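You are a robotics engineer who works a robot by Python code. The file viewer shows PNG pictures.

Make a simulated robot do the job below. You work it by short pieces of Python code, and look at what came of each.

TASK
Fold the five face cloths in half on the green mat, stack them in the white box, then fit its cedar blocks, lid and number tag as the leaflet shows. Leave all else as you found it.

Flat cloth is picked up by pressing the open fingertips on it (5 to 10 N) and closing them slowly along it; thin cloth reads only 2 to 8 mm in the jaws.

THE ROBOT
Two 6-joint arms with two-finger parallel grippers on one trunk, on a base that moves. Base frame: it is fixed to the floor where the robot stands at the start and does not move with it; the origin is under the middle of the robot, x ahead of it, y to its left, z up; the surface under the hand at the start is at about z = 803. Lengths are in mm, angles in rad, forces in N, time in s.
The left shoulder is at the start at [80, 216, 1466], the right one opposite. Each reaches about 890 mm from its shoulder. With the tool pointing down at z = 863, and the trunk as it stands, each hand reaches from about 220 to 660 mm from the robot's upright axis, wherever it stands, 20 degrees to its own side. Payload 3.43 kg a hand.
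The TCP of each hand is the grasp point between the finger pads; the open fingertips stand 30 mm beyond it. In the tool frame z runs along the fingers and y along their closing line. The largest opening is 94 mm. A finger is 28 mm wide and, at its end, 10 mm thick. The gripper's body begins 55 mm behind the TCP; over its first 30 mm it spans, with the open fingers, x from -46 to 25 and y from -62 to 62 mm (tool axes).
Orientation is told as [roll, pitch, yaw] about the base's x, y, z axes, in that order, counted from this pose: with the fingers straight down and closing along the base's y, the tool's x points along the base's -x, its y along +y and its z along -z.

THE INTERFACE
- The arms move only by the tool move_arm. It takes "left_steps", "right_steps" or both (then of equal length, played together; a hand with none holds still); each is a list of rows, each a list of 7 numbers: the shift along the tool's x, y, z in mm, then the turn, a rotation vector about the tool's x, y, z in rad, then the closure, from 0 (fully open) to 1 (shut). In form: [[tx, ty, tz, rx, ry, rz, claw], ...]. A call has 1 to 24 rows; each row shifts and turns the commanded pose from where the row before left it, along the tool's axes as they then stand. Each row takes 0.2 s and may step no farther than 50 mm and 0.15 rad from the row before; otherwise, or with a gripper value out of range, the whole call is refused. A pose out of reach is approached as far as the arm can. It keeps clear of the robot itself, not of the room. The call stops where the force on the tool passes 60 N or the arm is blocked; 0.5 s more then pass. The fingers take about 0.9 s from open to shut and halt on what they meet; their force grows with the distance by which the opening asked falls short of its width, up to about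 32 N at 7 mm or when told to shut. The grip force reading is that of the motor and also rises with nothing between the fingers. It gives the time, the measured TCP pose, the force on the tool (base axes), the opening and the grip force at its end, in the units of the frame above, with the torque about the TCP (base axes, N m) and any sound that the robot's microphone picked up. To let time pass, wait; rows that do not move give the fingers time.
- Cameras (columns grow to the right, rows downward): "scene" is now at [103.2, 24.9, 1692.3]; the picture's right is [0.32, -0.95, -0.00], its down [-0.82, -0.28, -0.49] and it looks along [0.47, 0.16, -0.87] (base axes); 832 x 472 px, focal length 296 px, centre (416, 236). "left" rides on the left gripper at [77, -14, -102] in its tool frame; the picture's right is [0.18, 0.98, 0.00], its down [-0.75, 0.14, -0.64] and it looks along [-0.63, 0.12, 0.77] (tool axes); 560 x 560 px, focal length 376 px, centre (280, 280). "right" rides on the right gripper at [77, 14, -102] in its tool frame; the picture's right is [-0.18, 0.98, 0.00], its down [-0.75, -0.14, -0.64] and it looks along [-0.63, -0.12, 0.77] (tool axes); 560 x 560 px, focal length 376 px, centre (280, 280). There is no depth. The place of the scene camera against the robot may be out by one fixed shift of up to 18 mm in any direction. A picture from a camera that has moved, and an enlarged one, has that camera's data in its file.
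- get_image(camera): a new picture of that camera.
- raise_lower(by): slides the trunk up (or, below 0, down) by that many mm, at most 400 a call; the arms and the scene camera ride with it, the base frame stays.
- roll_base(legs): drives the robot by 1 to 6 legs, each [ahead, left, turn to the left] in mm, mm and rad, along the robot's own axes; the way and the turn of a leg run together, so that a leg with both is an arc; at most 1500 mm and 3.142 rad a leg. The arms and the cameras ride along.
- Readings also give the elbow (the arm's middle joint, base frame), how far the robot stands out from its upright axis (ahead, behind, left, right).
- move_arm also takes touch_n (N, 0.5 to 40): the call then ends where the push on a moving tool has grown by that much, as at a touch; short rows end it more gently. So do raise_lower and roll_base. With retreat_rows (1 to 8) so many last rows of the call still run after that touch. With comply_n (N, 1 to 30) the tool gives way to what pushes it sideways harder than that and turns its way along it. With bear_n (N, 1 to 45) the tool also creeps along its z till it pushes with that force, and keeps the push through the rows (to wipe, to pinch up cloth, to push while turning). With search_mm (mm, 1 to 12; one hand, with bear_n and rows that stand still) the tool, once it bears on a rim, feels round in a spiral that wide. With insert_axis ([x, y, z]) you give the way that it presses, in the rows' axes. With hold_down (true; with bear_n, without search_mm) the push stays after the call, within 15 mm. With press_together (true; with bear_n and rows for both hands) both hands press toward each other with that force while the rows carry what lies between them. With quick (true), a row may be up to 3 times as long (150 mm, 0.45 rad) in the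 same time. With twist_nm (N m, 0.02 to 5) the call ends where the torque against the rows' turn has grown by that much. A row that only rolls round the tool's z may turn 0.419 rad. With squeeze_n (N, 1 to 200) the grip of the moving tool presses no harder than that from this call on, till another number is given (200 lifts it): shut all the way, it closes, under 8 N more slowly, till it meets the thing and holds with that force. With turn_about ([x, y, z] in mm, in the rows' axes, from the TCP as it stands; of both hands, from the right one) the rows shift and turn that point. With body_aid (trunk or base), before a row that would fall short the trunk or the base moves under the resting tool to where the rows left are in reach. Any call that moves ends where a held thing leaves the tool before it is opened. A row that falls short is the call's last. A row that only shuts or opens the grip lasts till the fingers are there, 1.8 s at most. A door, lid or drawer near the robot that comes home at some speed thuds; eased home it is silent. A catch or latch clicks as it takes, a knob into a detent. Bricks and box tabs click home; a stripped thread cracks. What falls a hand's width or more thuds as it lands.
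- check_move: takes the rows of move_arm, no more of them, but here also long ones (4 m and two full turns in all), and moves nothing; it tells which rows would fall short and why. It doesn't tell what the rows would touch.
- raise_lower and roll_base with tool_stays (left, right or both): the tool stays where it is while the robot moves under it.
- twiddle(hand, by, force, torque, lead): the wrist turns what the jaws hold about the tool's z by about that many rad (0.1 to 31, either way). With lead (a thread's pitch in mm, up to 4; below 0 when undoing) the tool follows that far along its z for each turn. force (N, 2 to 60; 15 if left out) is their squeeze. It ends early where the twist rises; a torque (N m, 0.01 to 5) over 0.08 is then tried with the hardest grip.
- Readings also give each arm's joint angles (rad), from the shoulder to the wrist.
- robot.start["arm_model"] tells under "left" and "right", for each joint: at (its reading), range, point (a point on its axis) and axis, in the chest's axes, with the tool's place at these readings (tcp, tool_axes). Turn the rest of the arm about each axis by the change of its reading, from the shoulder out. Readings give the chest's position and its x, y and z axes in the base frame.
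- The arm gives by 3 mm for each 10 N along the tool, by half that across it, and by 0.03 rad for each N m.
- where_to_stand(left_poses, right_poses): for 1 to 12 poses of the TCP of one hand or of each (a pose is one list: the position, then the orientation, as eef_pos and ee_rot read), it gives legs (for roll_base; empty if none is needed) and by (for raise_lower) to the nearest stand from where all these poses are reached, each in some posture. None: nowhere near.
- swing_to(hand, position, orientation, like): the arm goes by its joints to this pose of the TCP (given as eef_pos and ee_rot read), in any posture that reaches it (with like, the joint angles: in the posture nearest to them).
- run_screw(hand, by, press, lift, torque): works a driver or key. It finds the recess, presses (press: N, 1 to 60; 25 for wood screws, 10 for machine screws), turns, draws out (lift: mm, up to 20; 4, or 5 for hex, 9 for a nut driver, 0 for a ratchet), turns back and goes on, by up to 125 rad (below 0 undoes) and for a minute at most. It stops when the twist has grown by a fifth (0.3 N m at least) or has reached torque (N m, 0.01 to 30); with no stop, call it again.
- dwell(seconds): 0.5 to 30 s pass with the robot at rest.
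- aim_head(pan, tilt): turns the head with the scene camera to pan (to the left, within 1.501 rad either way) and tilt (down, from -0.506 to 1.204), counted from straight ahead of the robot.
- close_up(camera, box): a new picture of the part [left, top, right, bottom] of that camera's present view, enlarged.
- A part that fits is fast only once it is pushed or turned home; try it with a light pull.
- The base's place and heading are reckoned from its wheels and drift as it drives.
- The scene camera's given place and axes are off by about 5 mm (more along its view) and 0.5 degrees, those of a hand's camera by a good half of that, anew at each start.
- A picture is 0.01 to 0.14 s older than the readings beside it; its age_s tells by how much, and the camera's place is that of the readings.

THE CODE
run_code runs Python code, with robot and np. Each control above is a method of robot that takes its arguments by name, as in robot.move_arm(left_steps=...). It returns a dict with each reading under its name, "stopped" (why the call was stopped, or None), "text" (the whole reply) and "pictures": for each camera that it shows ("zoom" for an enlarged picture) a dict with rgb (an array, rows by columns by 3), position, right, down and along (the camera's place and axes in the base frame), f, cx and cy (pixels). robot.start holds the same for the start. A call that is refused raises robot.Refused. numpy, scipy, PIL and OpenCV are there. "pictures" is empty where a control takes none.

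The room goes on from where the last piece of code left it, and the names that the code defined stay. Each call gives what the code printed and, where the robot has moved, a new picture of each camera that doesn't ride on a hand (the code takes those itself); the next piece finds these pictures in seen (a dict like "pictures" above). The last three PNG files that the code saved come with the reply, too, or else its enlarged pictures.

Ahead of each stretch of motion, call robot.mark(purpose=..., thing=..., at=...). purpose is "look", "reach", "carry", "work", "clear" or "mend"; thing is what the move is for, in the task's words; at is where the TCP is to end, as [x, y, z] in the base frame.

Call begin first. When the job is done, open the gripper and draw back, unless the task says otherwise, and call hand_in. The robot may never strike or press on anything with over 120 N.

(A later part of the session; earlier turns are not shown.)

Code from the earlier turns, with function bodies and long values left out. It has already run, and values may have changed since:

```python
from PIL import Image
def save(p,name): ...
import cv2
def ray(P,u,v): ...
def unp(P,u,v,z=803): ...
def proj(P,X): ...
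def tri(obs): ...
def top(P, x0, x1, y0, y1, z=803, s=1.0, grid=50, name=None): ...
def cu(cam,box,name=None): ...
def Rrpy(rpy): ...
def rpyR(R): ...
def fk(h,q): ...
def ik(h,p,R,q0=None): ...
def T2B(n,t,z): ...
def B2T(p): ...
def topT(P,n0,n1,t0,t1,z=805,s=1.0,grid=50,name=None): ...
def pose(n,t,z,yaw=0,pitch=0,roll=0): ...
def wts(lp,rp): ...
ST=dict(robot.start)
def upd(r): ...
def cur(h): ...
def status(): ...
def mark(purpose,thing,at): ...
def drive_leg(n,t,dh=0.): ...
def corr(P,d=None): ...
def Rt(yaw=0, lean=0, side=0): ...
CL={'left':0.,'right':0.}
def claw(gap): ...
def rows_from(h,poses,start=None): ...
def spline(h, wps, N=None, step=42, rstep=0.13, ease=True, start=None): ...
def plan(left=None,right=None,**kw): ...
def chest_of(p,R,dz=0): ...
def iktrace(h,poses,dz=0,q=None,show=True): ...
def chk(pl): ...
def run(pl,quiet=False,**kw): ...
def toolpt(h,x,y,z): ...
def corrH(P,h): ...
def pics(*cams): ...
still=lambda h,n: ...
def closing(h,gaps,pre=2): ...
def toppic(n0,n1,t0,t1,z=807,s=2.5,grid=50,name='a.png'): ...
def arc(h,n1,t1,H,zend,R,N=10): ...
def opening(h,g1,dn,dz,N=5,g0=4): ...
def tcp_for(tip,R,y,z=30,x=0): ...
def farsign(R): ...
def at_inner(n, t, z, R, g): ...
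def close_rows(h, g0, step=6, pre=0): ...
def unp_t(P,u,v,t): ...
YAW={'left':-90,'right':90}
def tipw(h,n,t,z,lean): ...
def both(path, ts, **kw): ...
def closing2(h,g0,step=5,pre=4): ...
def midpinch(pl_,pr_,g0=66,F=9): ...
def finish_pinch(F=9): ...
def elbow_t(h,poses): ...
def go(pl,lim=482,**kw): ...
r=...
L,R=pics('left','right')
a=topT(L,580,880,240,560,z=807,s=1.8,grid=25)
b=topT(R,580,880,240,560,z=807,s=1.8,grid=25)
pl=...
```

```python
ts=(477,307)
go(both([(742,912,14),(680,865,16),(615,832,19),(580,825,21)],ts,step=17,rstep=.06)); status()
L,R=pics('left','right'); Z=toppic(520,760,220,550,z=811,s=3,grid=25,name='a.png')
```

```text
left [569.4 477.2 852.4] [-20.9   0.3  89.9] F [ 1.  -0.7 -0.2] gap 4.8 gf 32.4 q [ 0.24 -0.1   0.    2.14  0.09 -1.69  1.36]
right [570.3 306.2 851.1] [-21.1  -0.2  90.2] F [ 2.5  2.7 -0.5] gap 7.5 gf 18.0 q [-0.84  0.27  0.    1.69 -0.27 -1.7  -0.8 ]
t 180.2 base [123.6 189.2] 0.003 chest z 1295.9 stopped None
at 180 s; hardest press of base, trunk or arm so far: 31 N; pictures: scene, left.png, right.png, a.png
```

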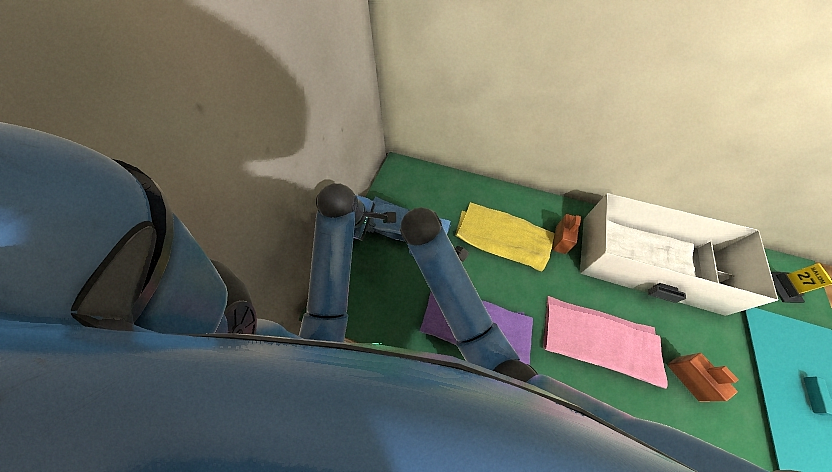

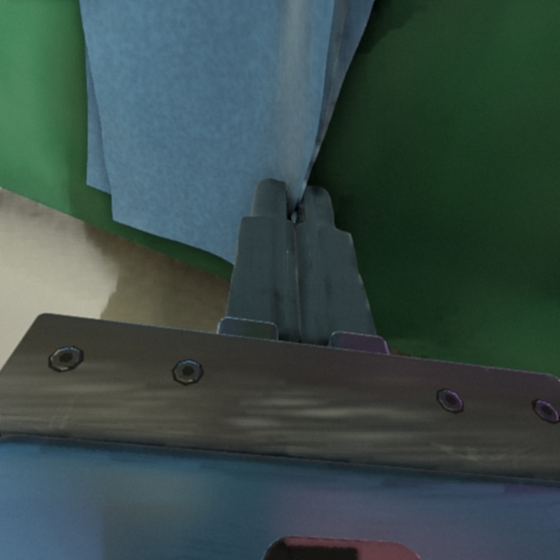

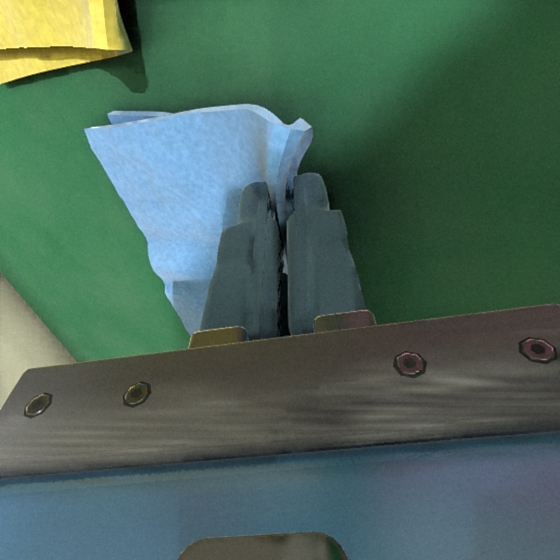

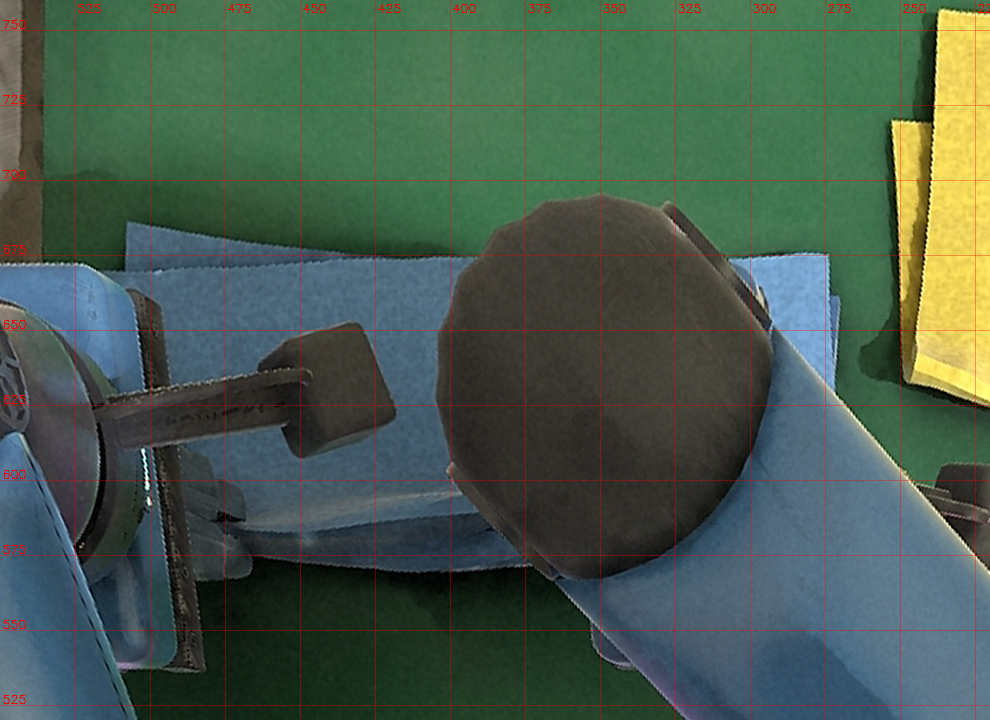

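```python
mark('clear','blue face cloth',(540,477,885))
seq=[(573,821,23,None),(566,818,25,None),(566,819,25,14),(563,821,25,28),(558,825,24,34),(551,834,22,34),(547,850,18,44),(552,862,13,48)]
pl={h:[(*tipw(h,n,t,z,l),1. if g is None else claw(g)) for n,z,l,g in seq] for h,t in zip(('left','right'),ts)}
go(pl); status()
L,R=pics('left','right')
a=topT(L,510,730,230,550,z=809,s=2.2,grid=25); b=topT(R,510,730,230,550,z=809,s=2.2,grid=25)
Image.fromarray(np.vstack([a,b])).save('a.png')
```

```text
left [544.  476.9 891.4] [-13.1   0.1  89.9] F [0.7 0.6 1.7] gap 47.7 gf 0.0 q [ 0.23 -0.04  0.    2.24  0.06 -1.98  1.36]
right [544.  306.7 892.3] [-13.7   0.2  89.8] F [ 0.9  0.9 -2.1] gap 48.0 gf 0.0 q [-0.85  0.32  0.    1.78 -0.19 -1.94 -0.8 ]
t 182.7 base [123.6 189.2] 0.003 chest z 1295.9 stopped None
at 183 s; hardest press of base, trunk or arm so far: 31 N; pictures: scene, left.png, right.png, a.png
```

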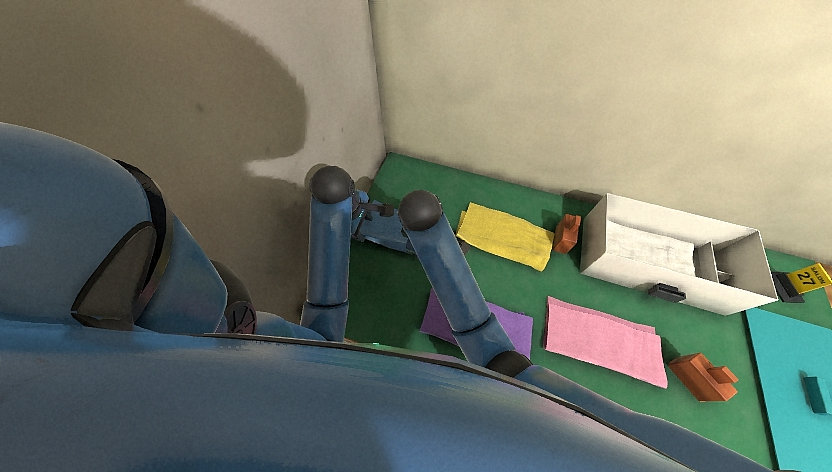

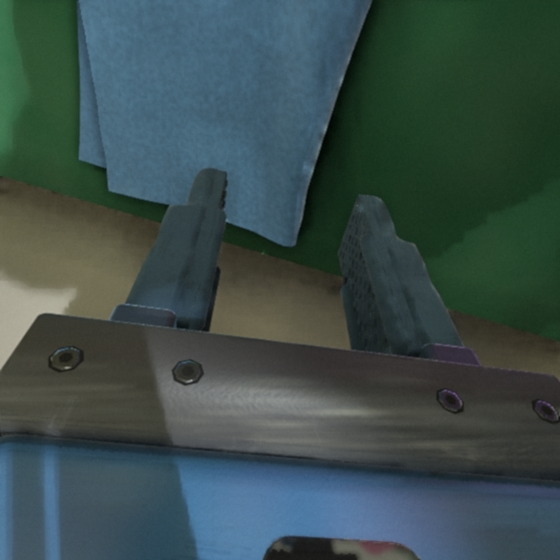

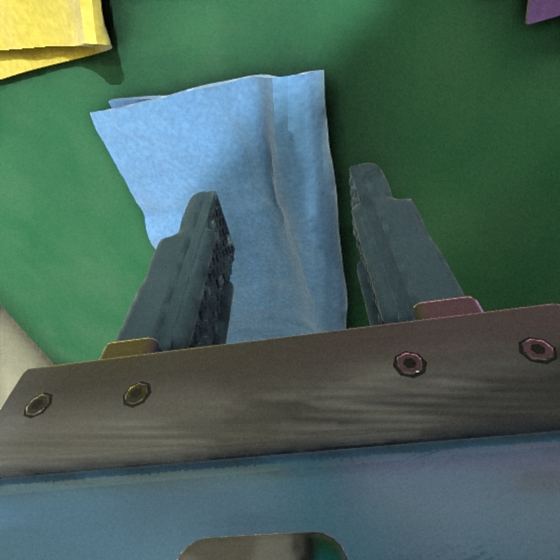

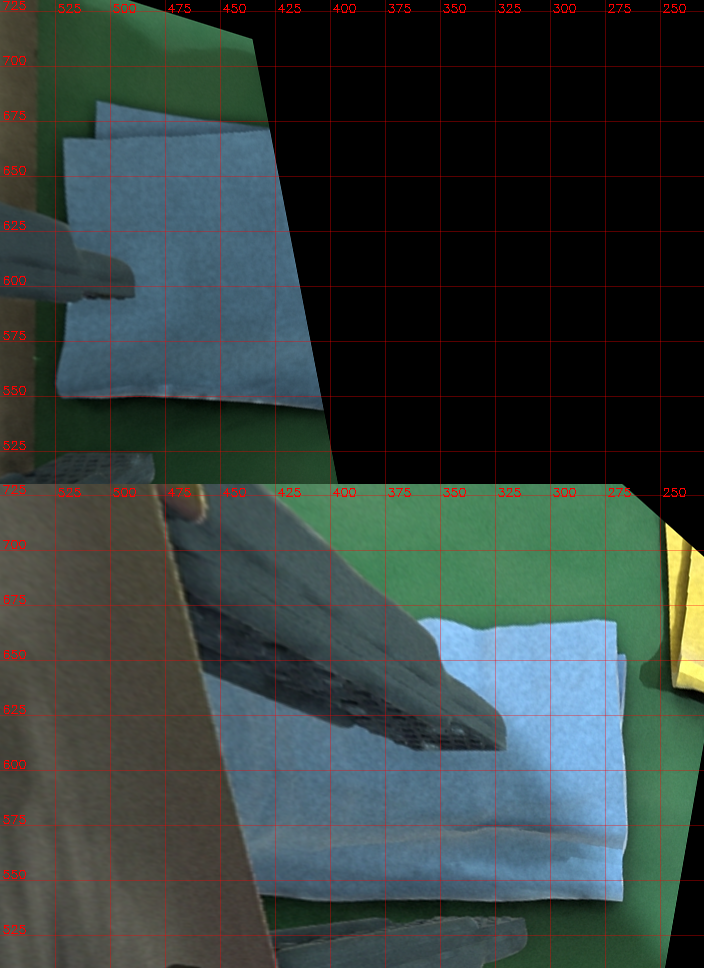

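```python
def crease_pinch(cl,cr,G=48,sin=42,lean=6,F=6,via=None):
    # crease on the near side; the far finger is the inner one
    W={}
    for h,(n,t) in(('left',cl),('right',cr)):
        R=Rt(YAW[h],lean); p=tcp_for((n+sin,t,812.5),R,farsign(R)*G/2)
        W[h]=(via[h] if via else [])+[(p,R,claw(G))]
    go(plan(**W,step=20,rstep=.08))
    r=upd(robot.move_arm(left_steps=still('left',4),right_steps=still('right',4),bear_n=F)); status()
def crease_close(F=6,step=6,pre=1):
    rows={}
    for h in('left','right'):
        g0=max(ST['left_finger_gap'],ST['right_finger_gap']); s=farsign(cur(h)[1]); gs=list(np.arange(g0-step,5,-step))+[0,0,0]
        prev=g0; sh=[0]
        for g in gs[:-1]:
            ge=max(g,9); sh.append(max(prev-ge,0)/2); prev=min(prev,ge)
        rows[h+'_steps']=[[0,0,0,0,0,0,claw(g0)]]*pre+[[0,float(s*d) if d else .02,0,0,0,0,claw(g)] for g,d in zip(gs,sh)]
    r=upd(robot.move_arm(**rows,bear_n=F))
    if r['stopped'] and 'held thing' in r['stopped']:
        print(r['stopped']); return crease_close(F,step,3)
    CL.update(left=1.,right=1.); status()
mark('reach','blue face cloth',(575,477,838))
crease_pinch((550,476),(541,308))
zl=cu('left',[100,60,460,380],'a.png'); zr=cu('right',[120,60,440,380],'b.png')
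```

```text
left [565.5 476.5 837.7] [-6.1 -0.2 90.3] F [-1.4  3.4  3.9] gap 48.0 gf 0.6 q [ 0.2   0.02  0.    2.    0.02 -1.92  1.38]
right [556.5 308.8 836.2] [-6.   0.  90.3] F [1.3 0.2 7.3] gap 48.0 gf 0.2 q [-0.79  0.35  0.    1.57 -0.08 -1.84 -0.81]
t 185.1 base [123.6 189.2] 0.003 chest z 1296.0 stopped None
at 185 s; hardest press of base, trunk or arm so far: 31 N; pictures: scene, a.png, b.png
```

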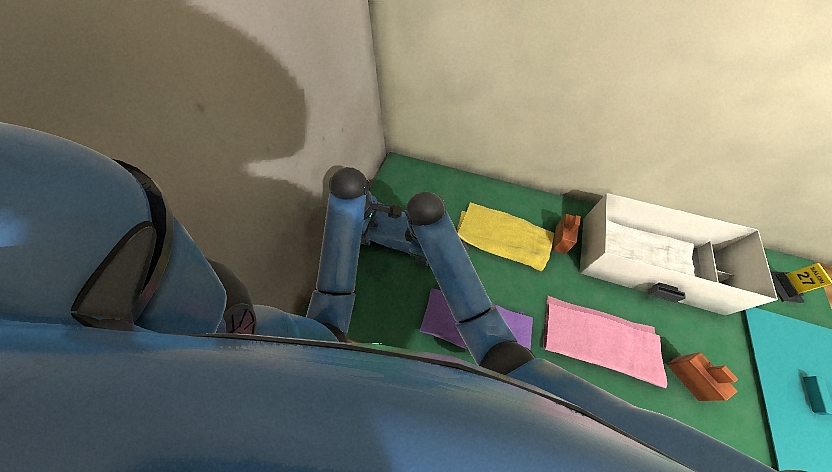

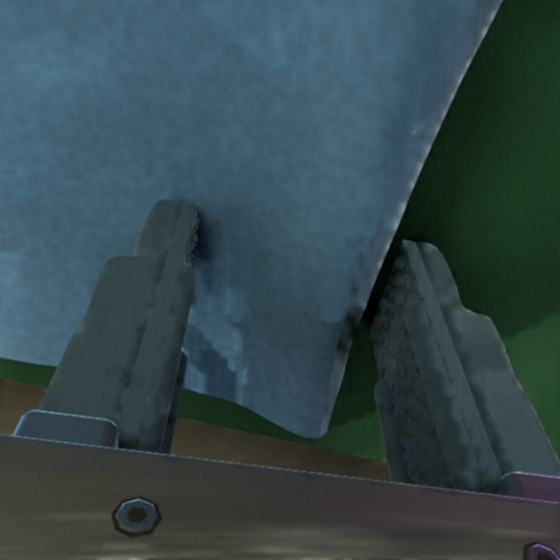

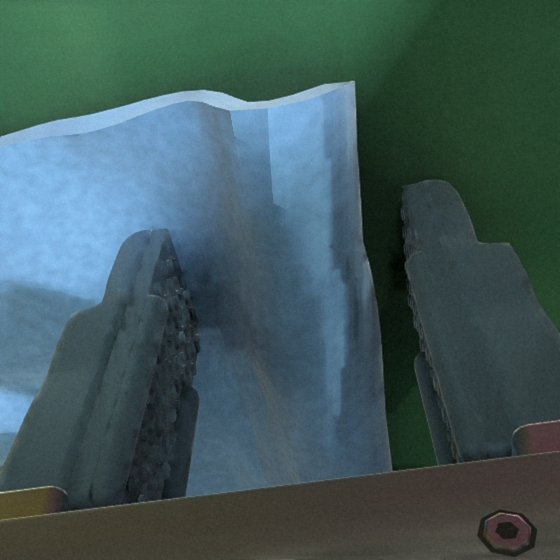

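```python
crease_close()
zl=cu('left',[130,40,450,360],'a.png'); zr=cu('right',[120,40,440,360],'b.png')
```

```text
left [582.9 475.8 839.7] [-5.9 -0.6 90.1] F [-4.7  0.7  4. ] gap 7.5 gf 13.6 q [ 0.18  0.07  0.    1.95  0.01 -1.92  1.39]
right [573.  309.3 838. ] [-5.9  0.  90.3] F [-3.4  2.4  4.4] gap 8.8 gf 11.0 q [-0.76  0.38  0.    1.51 -0.07 -1.82 -0.83]
t 188.1 base [123.5 189.2] 0.003 chest z 1295.9 stopped None
at 188 s; hardest press of base, trunk or arm so far: 31 N; pictures: scene, a.png, b.png
```

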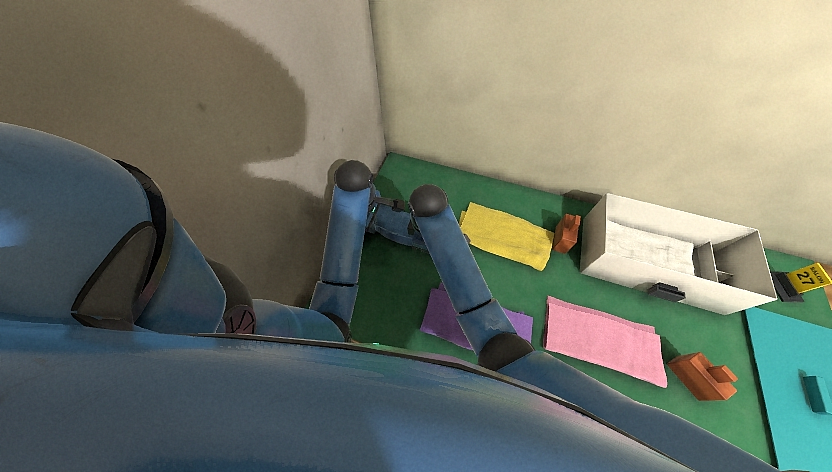

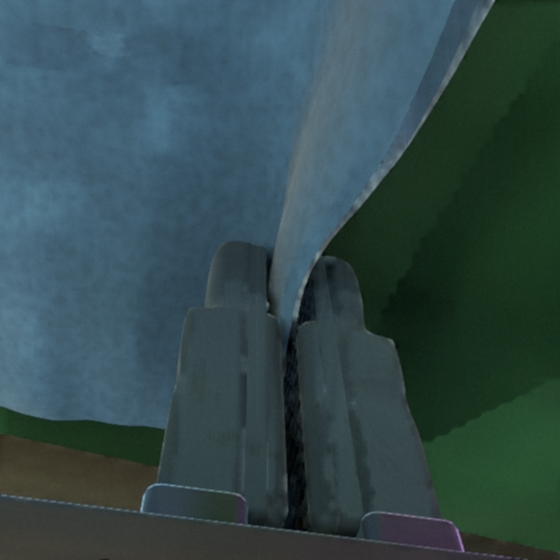

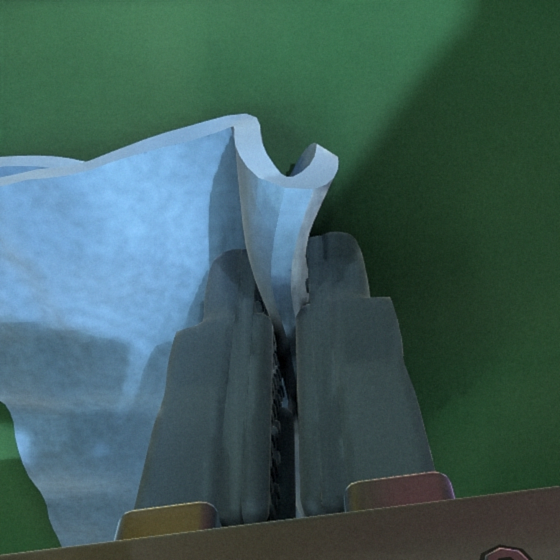

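```python
mark('carry','blue face cloth',(675,-148,865))
r=upd(robot.raise_lower(by=85))
go(plan(left=[tipw('left',580,470,962,16)],right=[tipw('right',578,303,962,16)],step=25,rstep=.07)); status()
zl=cu('left',[100,0,500,400],'a.png'); zr=cu('right',[120,0,440,320],'b.png'); Zs=corr(cu('scene',[335,165,475,265],'c.png'))
```

```text
left [571.6 470.8 991.2] [-16.    0.4  90. ] F [-0.4  2.  -0.5] gap 6.6 gf 10.4 q [ 0.21  0.02  0.    2.22  0.07 -1.97  1.4 ]
right [570.5 302.9 991.2] [-15.7   0.1  89.8] F [ 2.6  0.7 -0.8] gap 8.6 gf 11.2 q [-0.81  0.36  0.    1.77 -0.21 -1.92 -0.85]
t 191.4 base [123.6 189.2] 0.003 chest z 1380.7 stopped None
at 192 s; hardest press of base, trunk or arm so far: 31 N; pictures: scene, a.png, b.png, c.png
```

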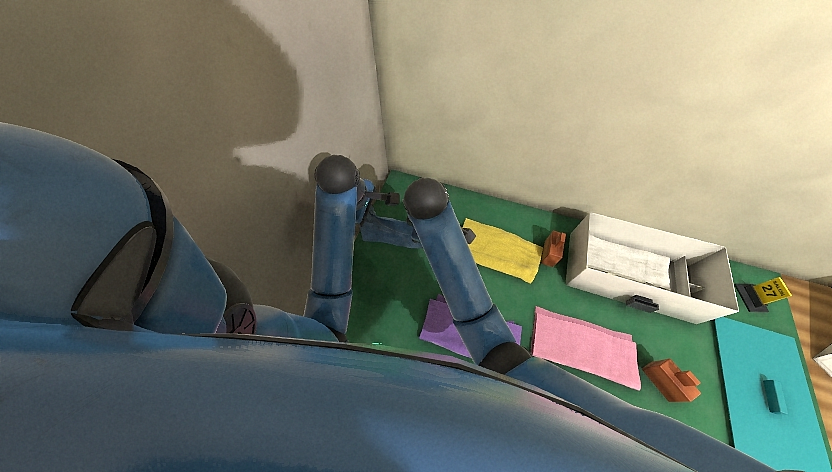

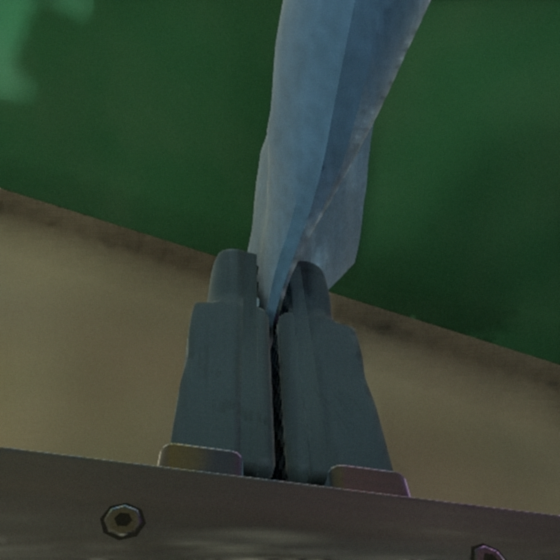

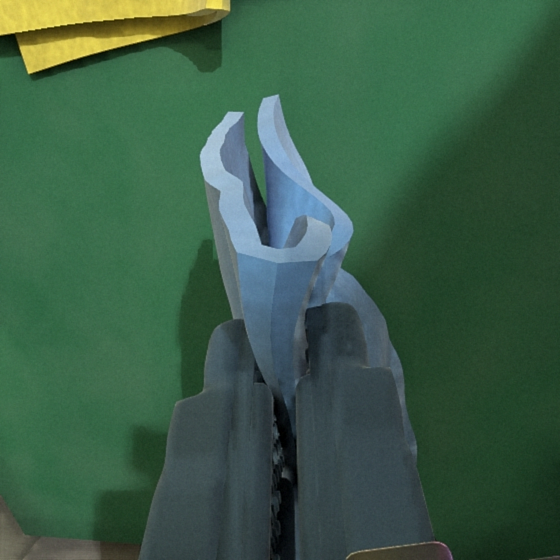

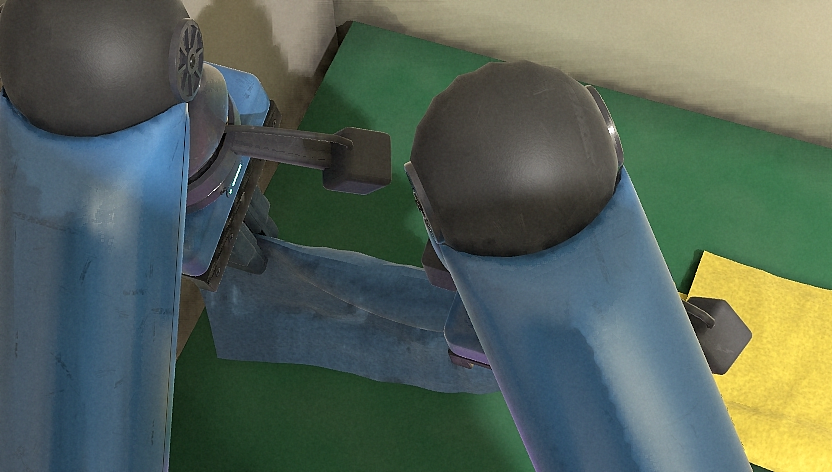

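```python
zl=corrH(zl,'left'); zr=corrH(zr,'right')
X,e=tri([(zl,355,264),(Zs,217,358)]); print(B2T(X),e)
def unp_n(P,u,v,n):
    o,d=ray(P,u,v); o=B2T(o); d=B2T(d); return o+d*(n-o[0])/d[0]
for u,v in[(217,358),(300,366),(380,381),(440,393),(490,393)]: print(unp_n(Zs,u,v,560),unp_n(Zs,u,v,572))
r=upd(robot.roll_base(legs=[drive_leg(125,-100)])); status()
Z=toppic(330,900,-450,300,s=1.5,name='a.png')
```

```text
[558.43 499.53 846.26] [array([-0.9,  2.2]), array([1.6, 1. ])]
[560.   501.76 843.45] [572.   511.64 816.89]
[560.   443.66 867.93] [572.   451.5  842.24]
[560.   391.98 880.6 ] [572.   398.   855.35]
[560.   354.79 888.78] [572.   359.5  863.81]
[560.   324.88 907.59] [572.   328.54 883.29]
left [572.3 174.3 991.1] [-16.    0.3  90.2] F [-1.5  1.6  0.4] gap 6.6 gf 10.7 q [ 0.2   0.02  0.    2.22  0.07 -1.97  1.4 ]
right [571.4   6.9 991.6] [-15.7   0.   89.9] F [ 1.   0.5 -0.7] gap 8.6 gf 11.3 q [-0.81  0.36  0.    1.77 -0.21 -1.92 -0.85]
t 195.1 base [ 129.3 -106.6] 0.004 chest z 1380.7 stopped None
at 195 s; hardest press of base, trunk or arm so far: 31 N; pictures: scene, a.png
```

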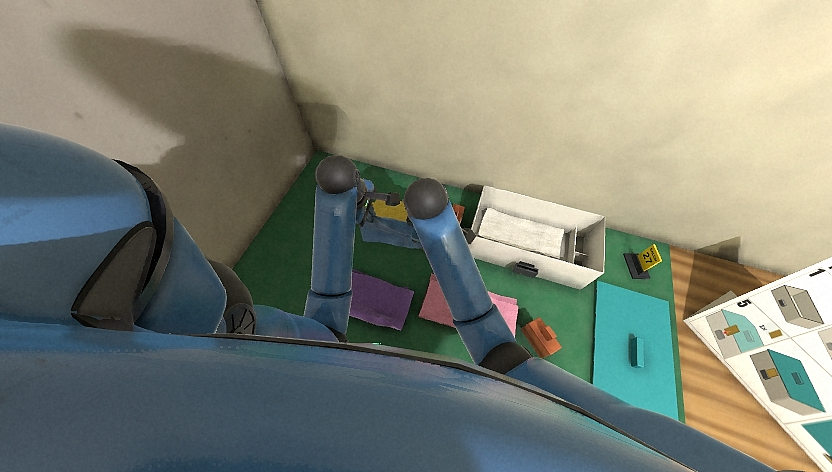

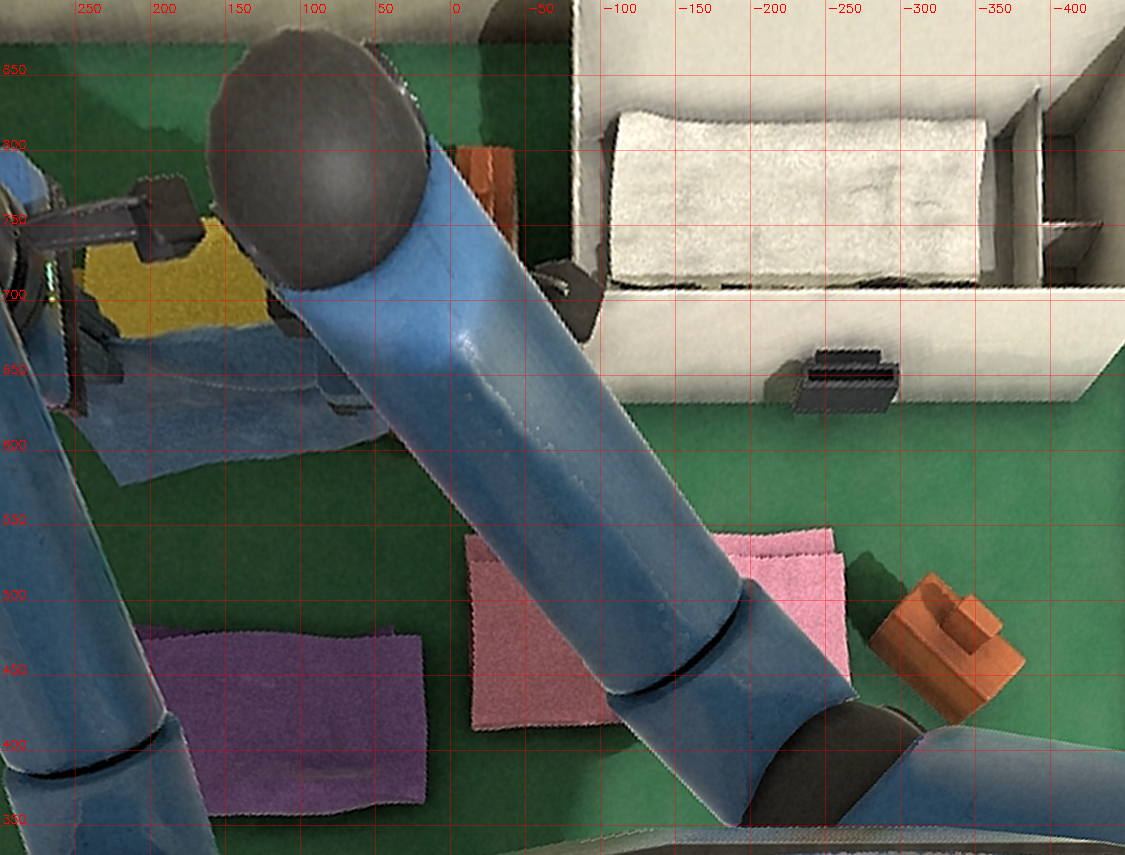

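```python
ts=(-151,-318.5)
pl=both([(585,1005,23,270),(606,1054,28,130),(700,1056,21,10),(772,1012,12,0),(792,942,8,0)],ts,step=34,rstep=.09)
print(len(pl['left'])); go(pl); status()
L,R=pics('left','right'); zr=cu('right',[120,0,440,320],'b.png')
```

```text
17
left hand would fall short: row 5, 8 (row 5: joint 5 at its end (1 is at the shoulder); short by 24.0 mm and 0.0 rad; the last pose is in reach with the trunk moved by -500.0 mm; with body_aid the robot looks for a place from which the rows are in reach)
right hand would fall short: row 5, 9 (row 5: joint 5 at its end (1 is at the shoulder); short by 24.0 mm and 0.0 rad; another posture of the arm reaches the last pose; with body_aid the robot looks for a place from which the rows are in reach)
Traceback (most recent call last):
  File "code95", line 4, in <module>
    print(len(pl['left'])); go(pl); status()
                            ~~^^^^
  File "code85", line 13, in go
    return _go(pl,**kw)
  File "code63", line 12, in go
    if 'every row' not in r['text']: print(r['text']); raise RuntimeError('not in reach')
                                                       ^^^^^^^^^^^^^^^^^^^^^^^^^^^^^^^^^^
RuntimeError: not in reach
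at 195 s; hardest press of base, trunk or arm so far: 31 N; pictures: scene
```

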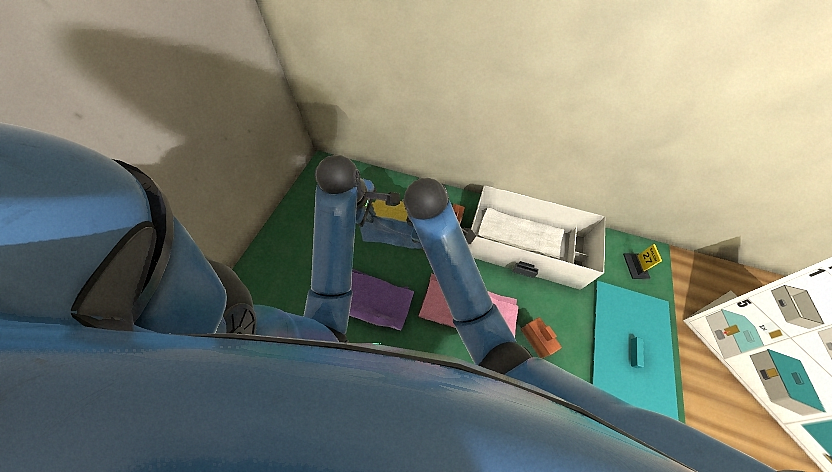

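```python
def minlean(n,z,ts,dt=0,lo=-10,marg=1.95):
    for l in range(lo,60,2):
        ok=True
        for h,t in zip(('left','right'),ts):
            q,e=ik(h,*chest_of(*tipw(h,n,t+dt,z,l)),np.array(ST[h+'_joint angles']))
            ok&= e<.5 and q[5]>-marg and q[3]<2.52
        if ok: return l
for w in [(585,1005,270),(606,1054,130),(650,1056,50),(700,1056,10),(740,1040,0),(772,1012,0),(792,942,0),(712,832,0)]: print(w,minlean(w[0],w[1],ts,w[2]))
```

```text
(585, 1005, 270) 26
(606, 1054, 130) 34
(650, 1056, 50) 32
(700, 1056, 10) 28
(740, 1040, 0) 22
(772, 1012, 0) 12
(792, 942, 0) -2
(712, 832, 0) -8
at 195 s; hardest press of base, trunk or arm so far: 31 N; pictures: none, as the robot has not moved
```

```python
pl=both([(585,1005,27,270),(606,1054,35,130),(700,1056,29,10),(745,1035,22,0),(775,1000,13,0),(792,942,6,0)],ts,step=34,rstep=.09)
print(len(pl['left'])); go(pl); status()
L,R=pics('left','right'); zr=cu('right',[120,0,440,320],'b.png')
```

```text
18
left [ 787.6 -150.3  972.5] [-6.4  0.2 90.2] F [-0.   1.2  0.3] gap 6.2 gf 9.2 q [-0.44  0.86  0.    0.84 -0.04 -1.6   2.01]
right [ 788.6 -317.5  972.4] [-6.3  0.  90. ] F [1.3 0.5 0.4] gap 8.6 gf 10.7 q [-0.    0.64  0.    1.24 -0.   -1.78 -1.57]
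t 199.5 base [ 129.2 -106.4] 0.004 chest z 1380.7 stopped None
at 200 s; hardest press of base, trunk or arm so far: 31 N; pictures: scene, left.png, right.png, b.png
```

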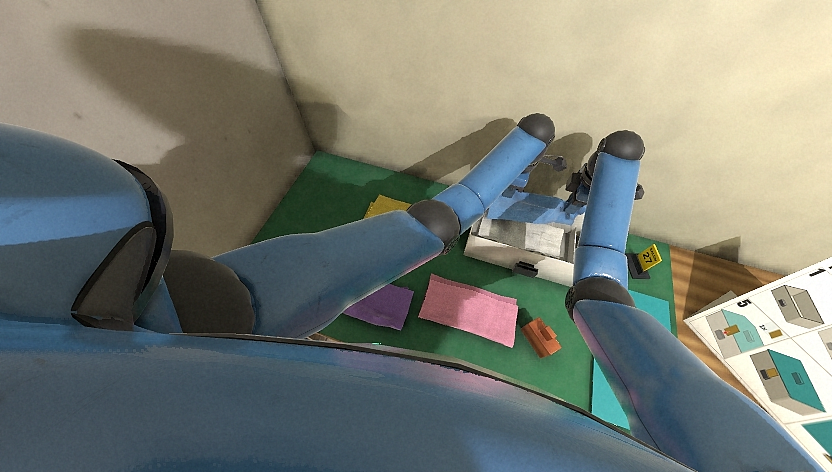

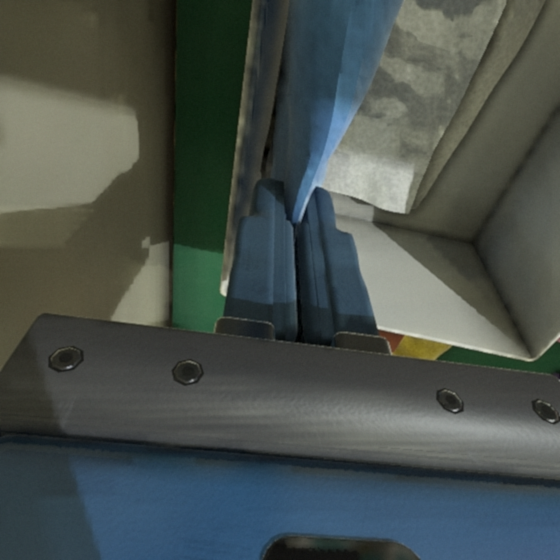

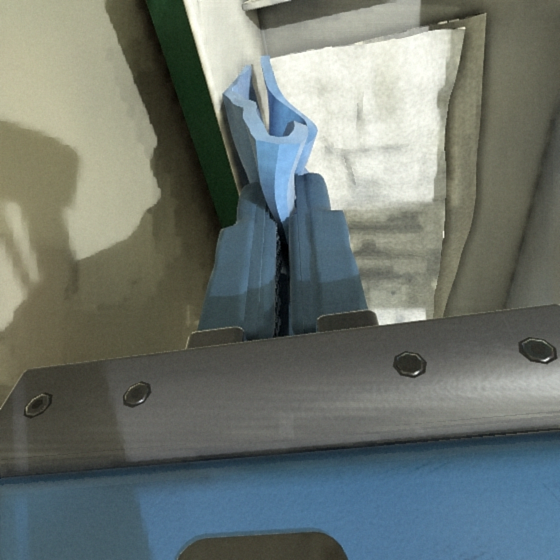

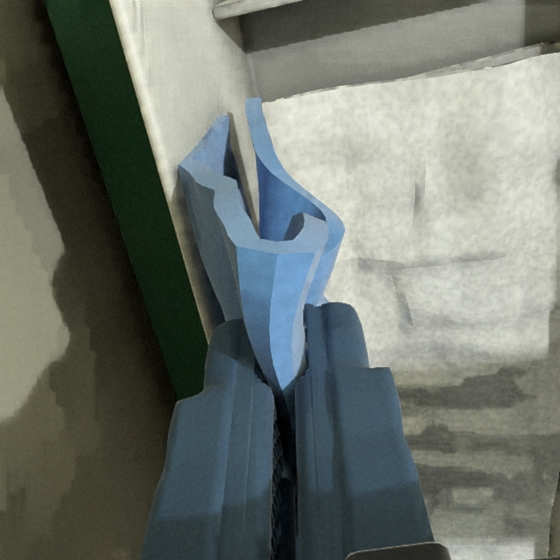

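```python
go(both([(783,922,5),(778,898,4),(742,860,2),(712,838,0)],ts,step=15)); status()
L,R=pics('left','right'); Zs=corr(cu('scene',[465,175,595,265],'a.png'))
```

```text
left [ 712.6 -150.5  868.2] [ 0.2  0.  89.8] F [-1.1 -0.4  1.2] gap 6.2 gf 9.5 q [-0.48  0.67  0.    0.86  0.   -1.54  2.04]
right [ 711.9 -318.8  868.3] [ 0.2  0.1 90. ] F [ 2.6  1.  -0.2] gap 8.6 gf 10.3 q [-0.    0.44  0.    1.27 -0.   -1.71 -1.57]
t 202.9 base [ 129.3 -106.4] 0.004 chest z 1380.7 stopped None
at 203 s; hardest press of base, trunk or arm so far: 31 N; pictures: scene, left.png, right.png, a.png
```

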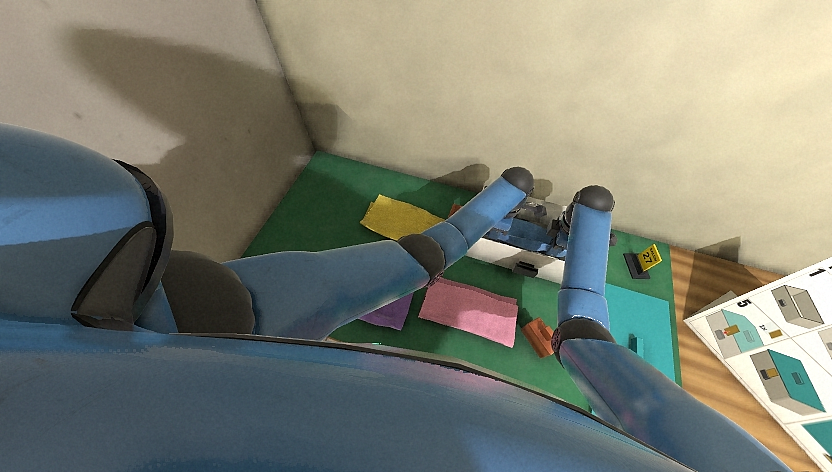

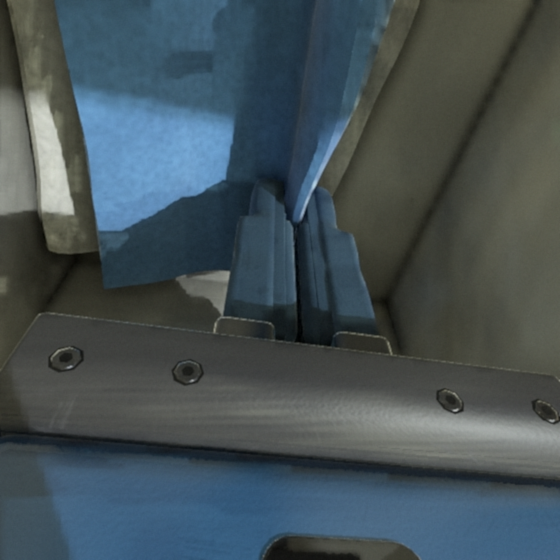

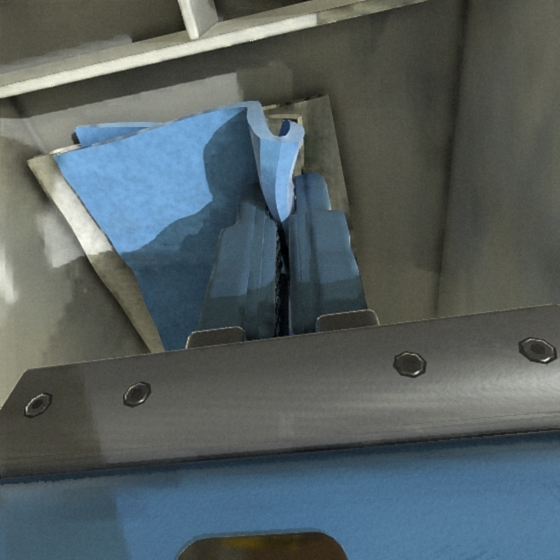

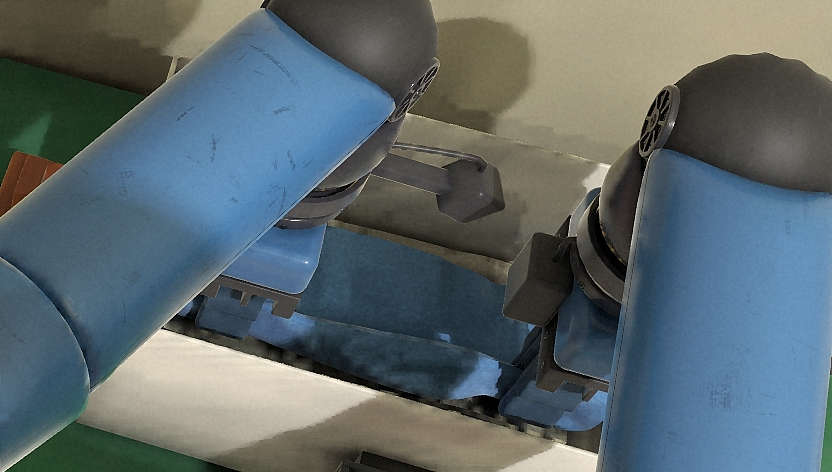

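```python
mark('clear','blue face cloth',(690,-151,990))
seq=[(706,836,0,None),(701,834,0,None),(701,834,0,16),(699,835,0,30),(697,838,0,40),(696,848,1,40),(695,870,3,40),(697,900,8,44),(700,935,13,48),(700,960,17,48)]
pl={h:[(*tipw(h,n,t,z,l),1. if g is None else claw(g)) for n,z,l,g in seq] for h,t in zip(('left','right'),ts)}
go(pl); status()
L,R=pics('left','right')
def boxview(L,R,z):
    a=topT(L,620,830,-400,-70,z=z,s=2.4,grid=25); b=topT(R,620,830,-400,-70,z=z,s=2.4,grid=25)
    Image.fromarray(np.vstack([a,b])).save('a.png')
boxview(L,R,823)
```

```text
left [ 691.7 -151.4  988.5] [-16.6   0.   89.9] F [-1.2  0.8  0.9] gap 48.2 gf 0.0 q [-0.55  0.48  0.    1.55 -0.15 -1.78  2.07]
right [ 691.3 -319.1  988.7] [-16.9   0.   90. ] F [ 0.6  0.8 -1.3] gap 47.7 gf 0.0 q [ 0.    0.29  0.    1.86  0.   -1.85 -1.57]
t 210.4 base [ 129.2 -106.4] 0.004 chest z 1380.7 stopped None
at 210 s; hardest press of base, trunk or arm so far: 31 N; pictures: scene, left.png, right.png, a.png
```

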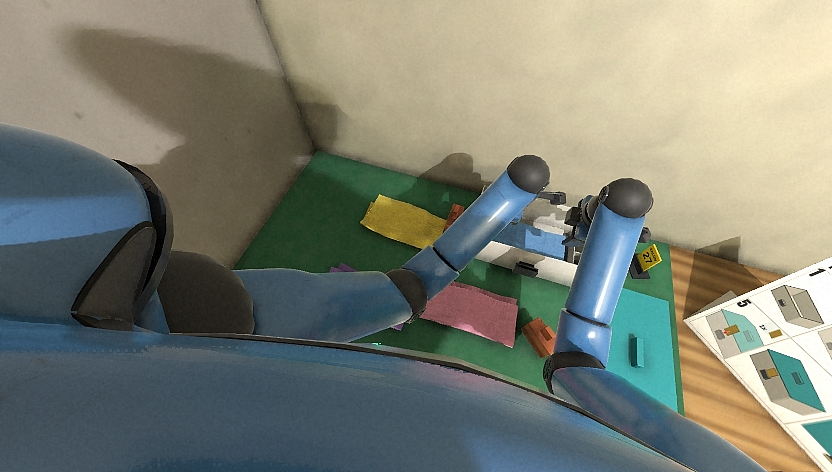

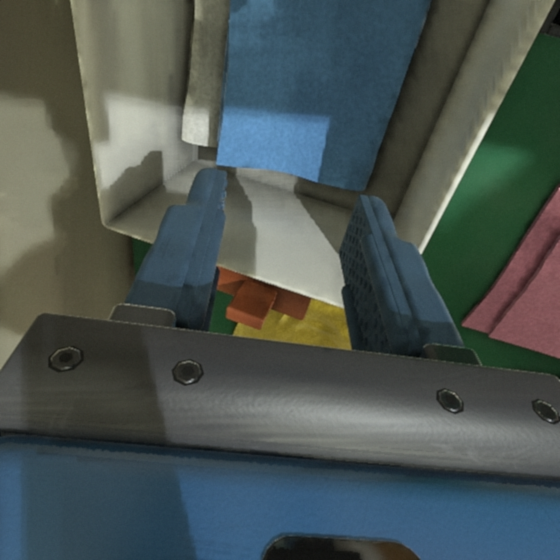

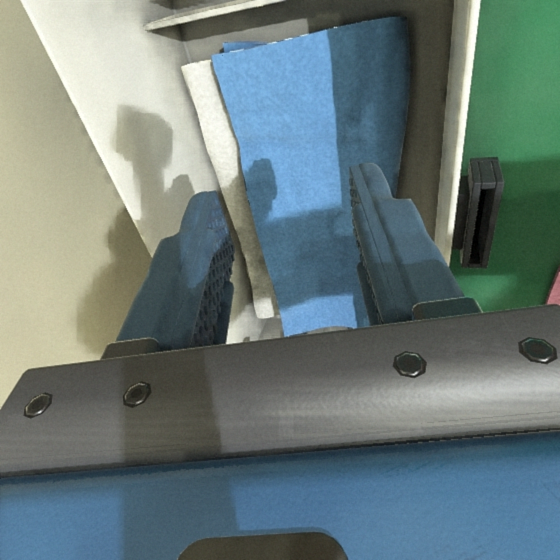

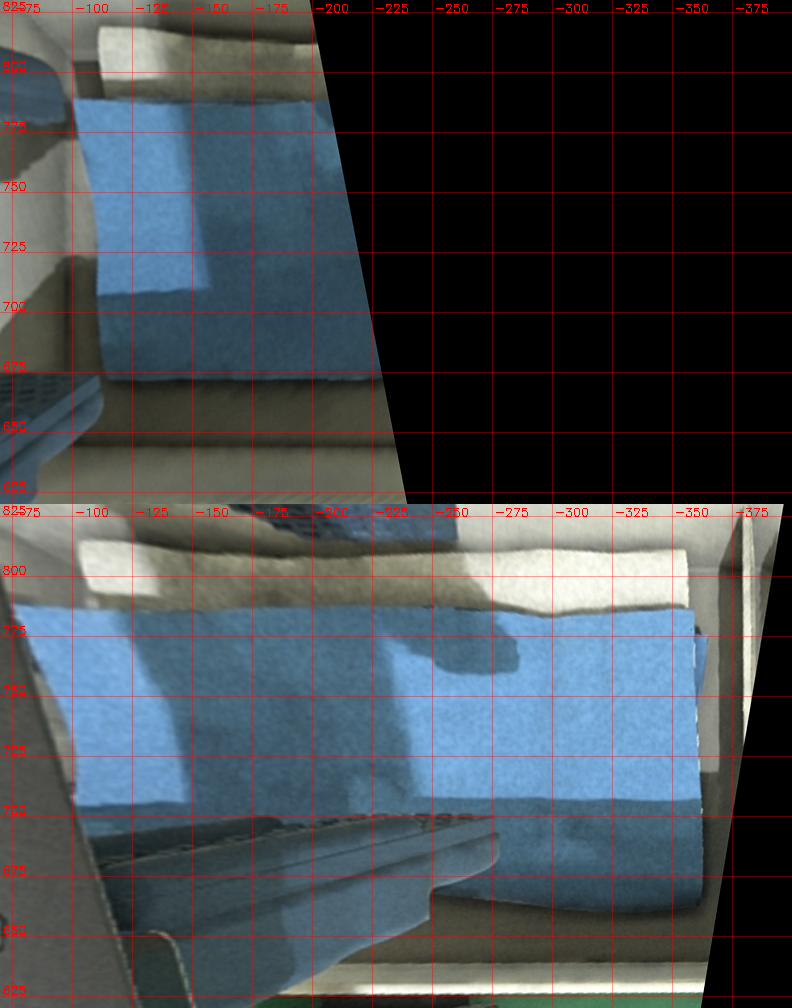

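```python
zl=corrH(cu('left',[190,0,440,250]),'left'); zr=corrH(cu('right',[190,110,430,350]),'right')
def hmap(P1,P2,n0,n1,t0,t1,zs,s=2,win=11):
    best=None
    def prep(P,z):
        g=topT(P,n0,n1,t0,t1,z=z,s=s,grid=0).astype('float32').mean(2); m=g>1
        g=np.log(g+5); g=cv2.GaussianBlur(g,(0,0),1.0)-cv2.GaussianBlur(g,(0,0),4); g=np.clip(g,-.06,.06); return g*m
    S=[]
    for z in zs:
        a,b=prep(P1,z),prep(P2,z); f=lambda x:cv2.GaussianBlur(x,(0,0),win)
        S.append(f(a*b)/np.sqrt(f(a*a)*f(b*b)+1e-12))
    S=np.array(S); return np.array(zs)[S.argmax(0)],S.max(0)
Hm,Cf=hmap(zl,zr,650,820,-230,-90,np.arange(806,880,1.))
print('t:',list(range(-100,-230,-15)))
for n in range(810,650,-10): print(n,' '.join('%4d%s'%(Hm[int((820-n)*2),int((-90-t)*2)],'*' if Cf[int((820-n)*2),int((-90-t)*2)]>.35 else ' ') for t in range(-100,-230,-15)))
save(zl,'a.png'); save(zr,'b.png')
```

```text
t: [-100, -115, -130, -145, -160, -175, -190, -205, -220]
810  812   828   826*  811   806   806   806   840   812 
800  806   834*  838*  806   810   806   860   856   838 
790  808*  806   806*  809*  816   821*  820*  873   809 
780  856   857*  877   814   819*  825*  820   879   826 
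770  814   858*  879   818   818   825   821   879   829 
760  815   843   855   846   852*  825   838   871   830 
750  840   860   875   852   846   847   838   848   828 
740  838   811   875   840   837*  861   808   841   825 
730  818   839   873   834   836*  847   861   822   826 
720  851   806*  807   859   834*  835   818   810   827*
710  822   806*  806*  879   833   879   877   867   827*
700  820   836   878   878   875   825   812   823   877 
690  852   833*  877   877*  876   826   815   823   806 
680  848   831   876   816   861   870   812*  825   835*
670  820   820   808   816*  862   869*  810*  823*  835*
660  817   853   810   817   827   863   879*  839*  835*
at 210 s; hardest press of base, trunk or arm so far: 31 N; pictures: a.png, b.png
```

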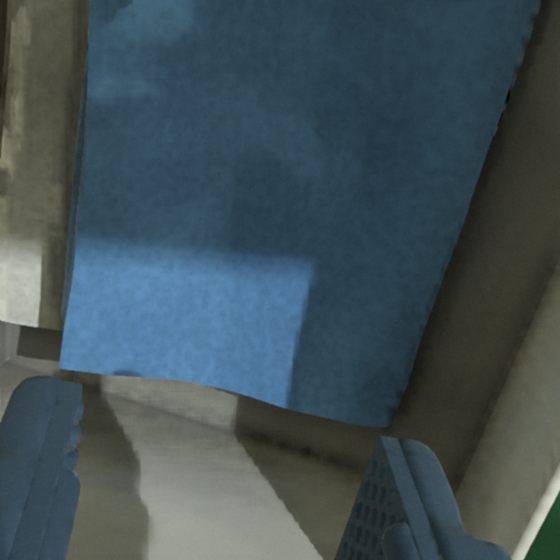

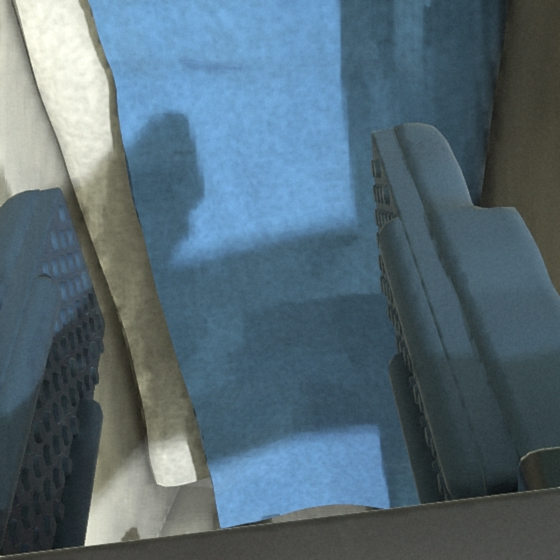

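```python
for a,b in[((60,369),(219,526)),((314,259),(379,424)),((288,408),(388,508)),((76,240),(208,463)),((0,321),(156,484))]:
    X,e=tri([(zl,*a),(zr,*b)]); print(B2T(X),e)
z2=cu('left',[190,30,280,190],'a.png')
im=np.asarray(Image.open('a.png')).astype(float); Image.fromarray(np.clip(im*1.9,0,255).astype('uint8')).save('a.png')
```

```text
[ 773.82 -115.08  853.96] [array([5.5, 1.8]), array([-4. ,  0.2])]
[ 706.62 -160.51  831.86] [array([8.5, 3.7]), array([-6.9, -0.7])]
[ 703.73 -116.34  835.64] [array([3.6, 1.7]), array([-2.9, -0.5])]
[ 771.33 -154.37  854.64] [array([7.7, 2.7]), array([-5.5,  0.3])]
[ 807.85 -115.28  832.95] [array([-2.7, -0.8]), array([ 2.1, -0.1])]
at 210 s; hardest press of base, trunk or arm so far: 31 N; pictures: a.png
```

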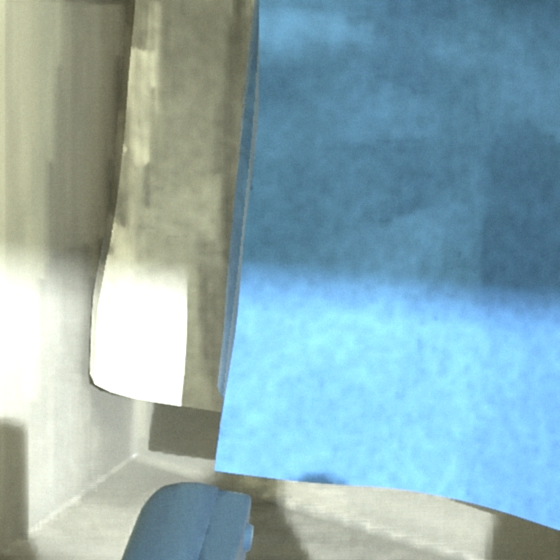

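```python
def probe(wl,wr):
    pl=plan(left=wl,right=wr,step=45,rstep=.14,ease=False); print(len(pl['left']),end=' ')
    if len(pl['left'])>24:
        pl={h:o[len(o)%2::2] if False else o[1::2]+o[-1:] for h,o in pl.items()}
    return chk(pl)
def cp(h,n,t,lean=6,z=812.5,sin=36,G=42):
    R=Rt(YAW[h],lean); return (tcp_for((n+sin,t,z),R,farsign(R)*G/2),R)
print('yellow'); probe([tipw('left',660,60,945,17),cp('left',622,207)],[tipw('right',660,-108,945,17),cp('right',610,39)])
print('purple'); probe([tipw('left',570,0,945,20),cp('left',362,224)],[tipw('right',570,-168,945,20),cp('right',362,56)])
print('pink'); probe([tipw('left',570,-80,945,20),cp('left',416,-52)],[tipw('right',570,-248,945,20),cp('right',416,-220)]);
```

```text
yellow
10 every row is in reach
purple
12 left hand would fall short: row 11, 12 (row 11: the arm would meet the robot's body; short by 33.0 mm and 0.017 rad; no clear posture reaches the last pose from here; it does with the base 0.0 mm ahead and 100.0 to the left; it does with the tool turned by [0.175, 0.489, 0.035] rad about the base axes; with body_aid the robot looks for a place from which the rows are in reach)
right hand would fall short: row 10, 11, 12 (row 10: the arm would meet the robot's body; short by 29.0 mm and 0.017 rad; no clear posture reaches the last pose from here; it does with the base 0.0 mm ahead and 200.0 to the left; with body_aid the robot looks for a place from which the rows are in reach)
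pink
9 every row is in reach
at 210 s; hardest press of base, trunk or arm so far: 31 N; pictures: scene
```

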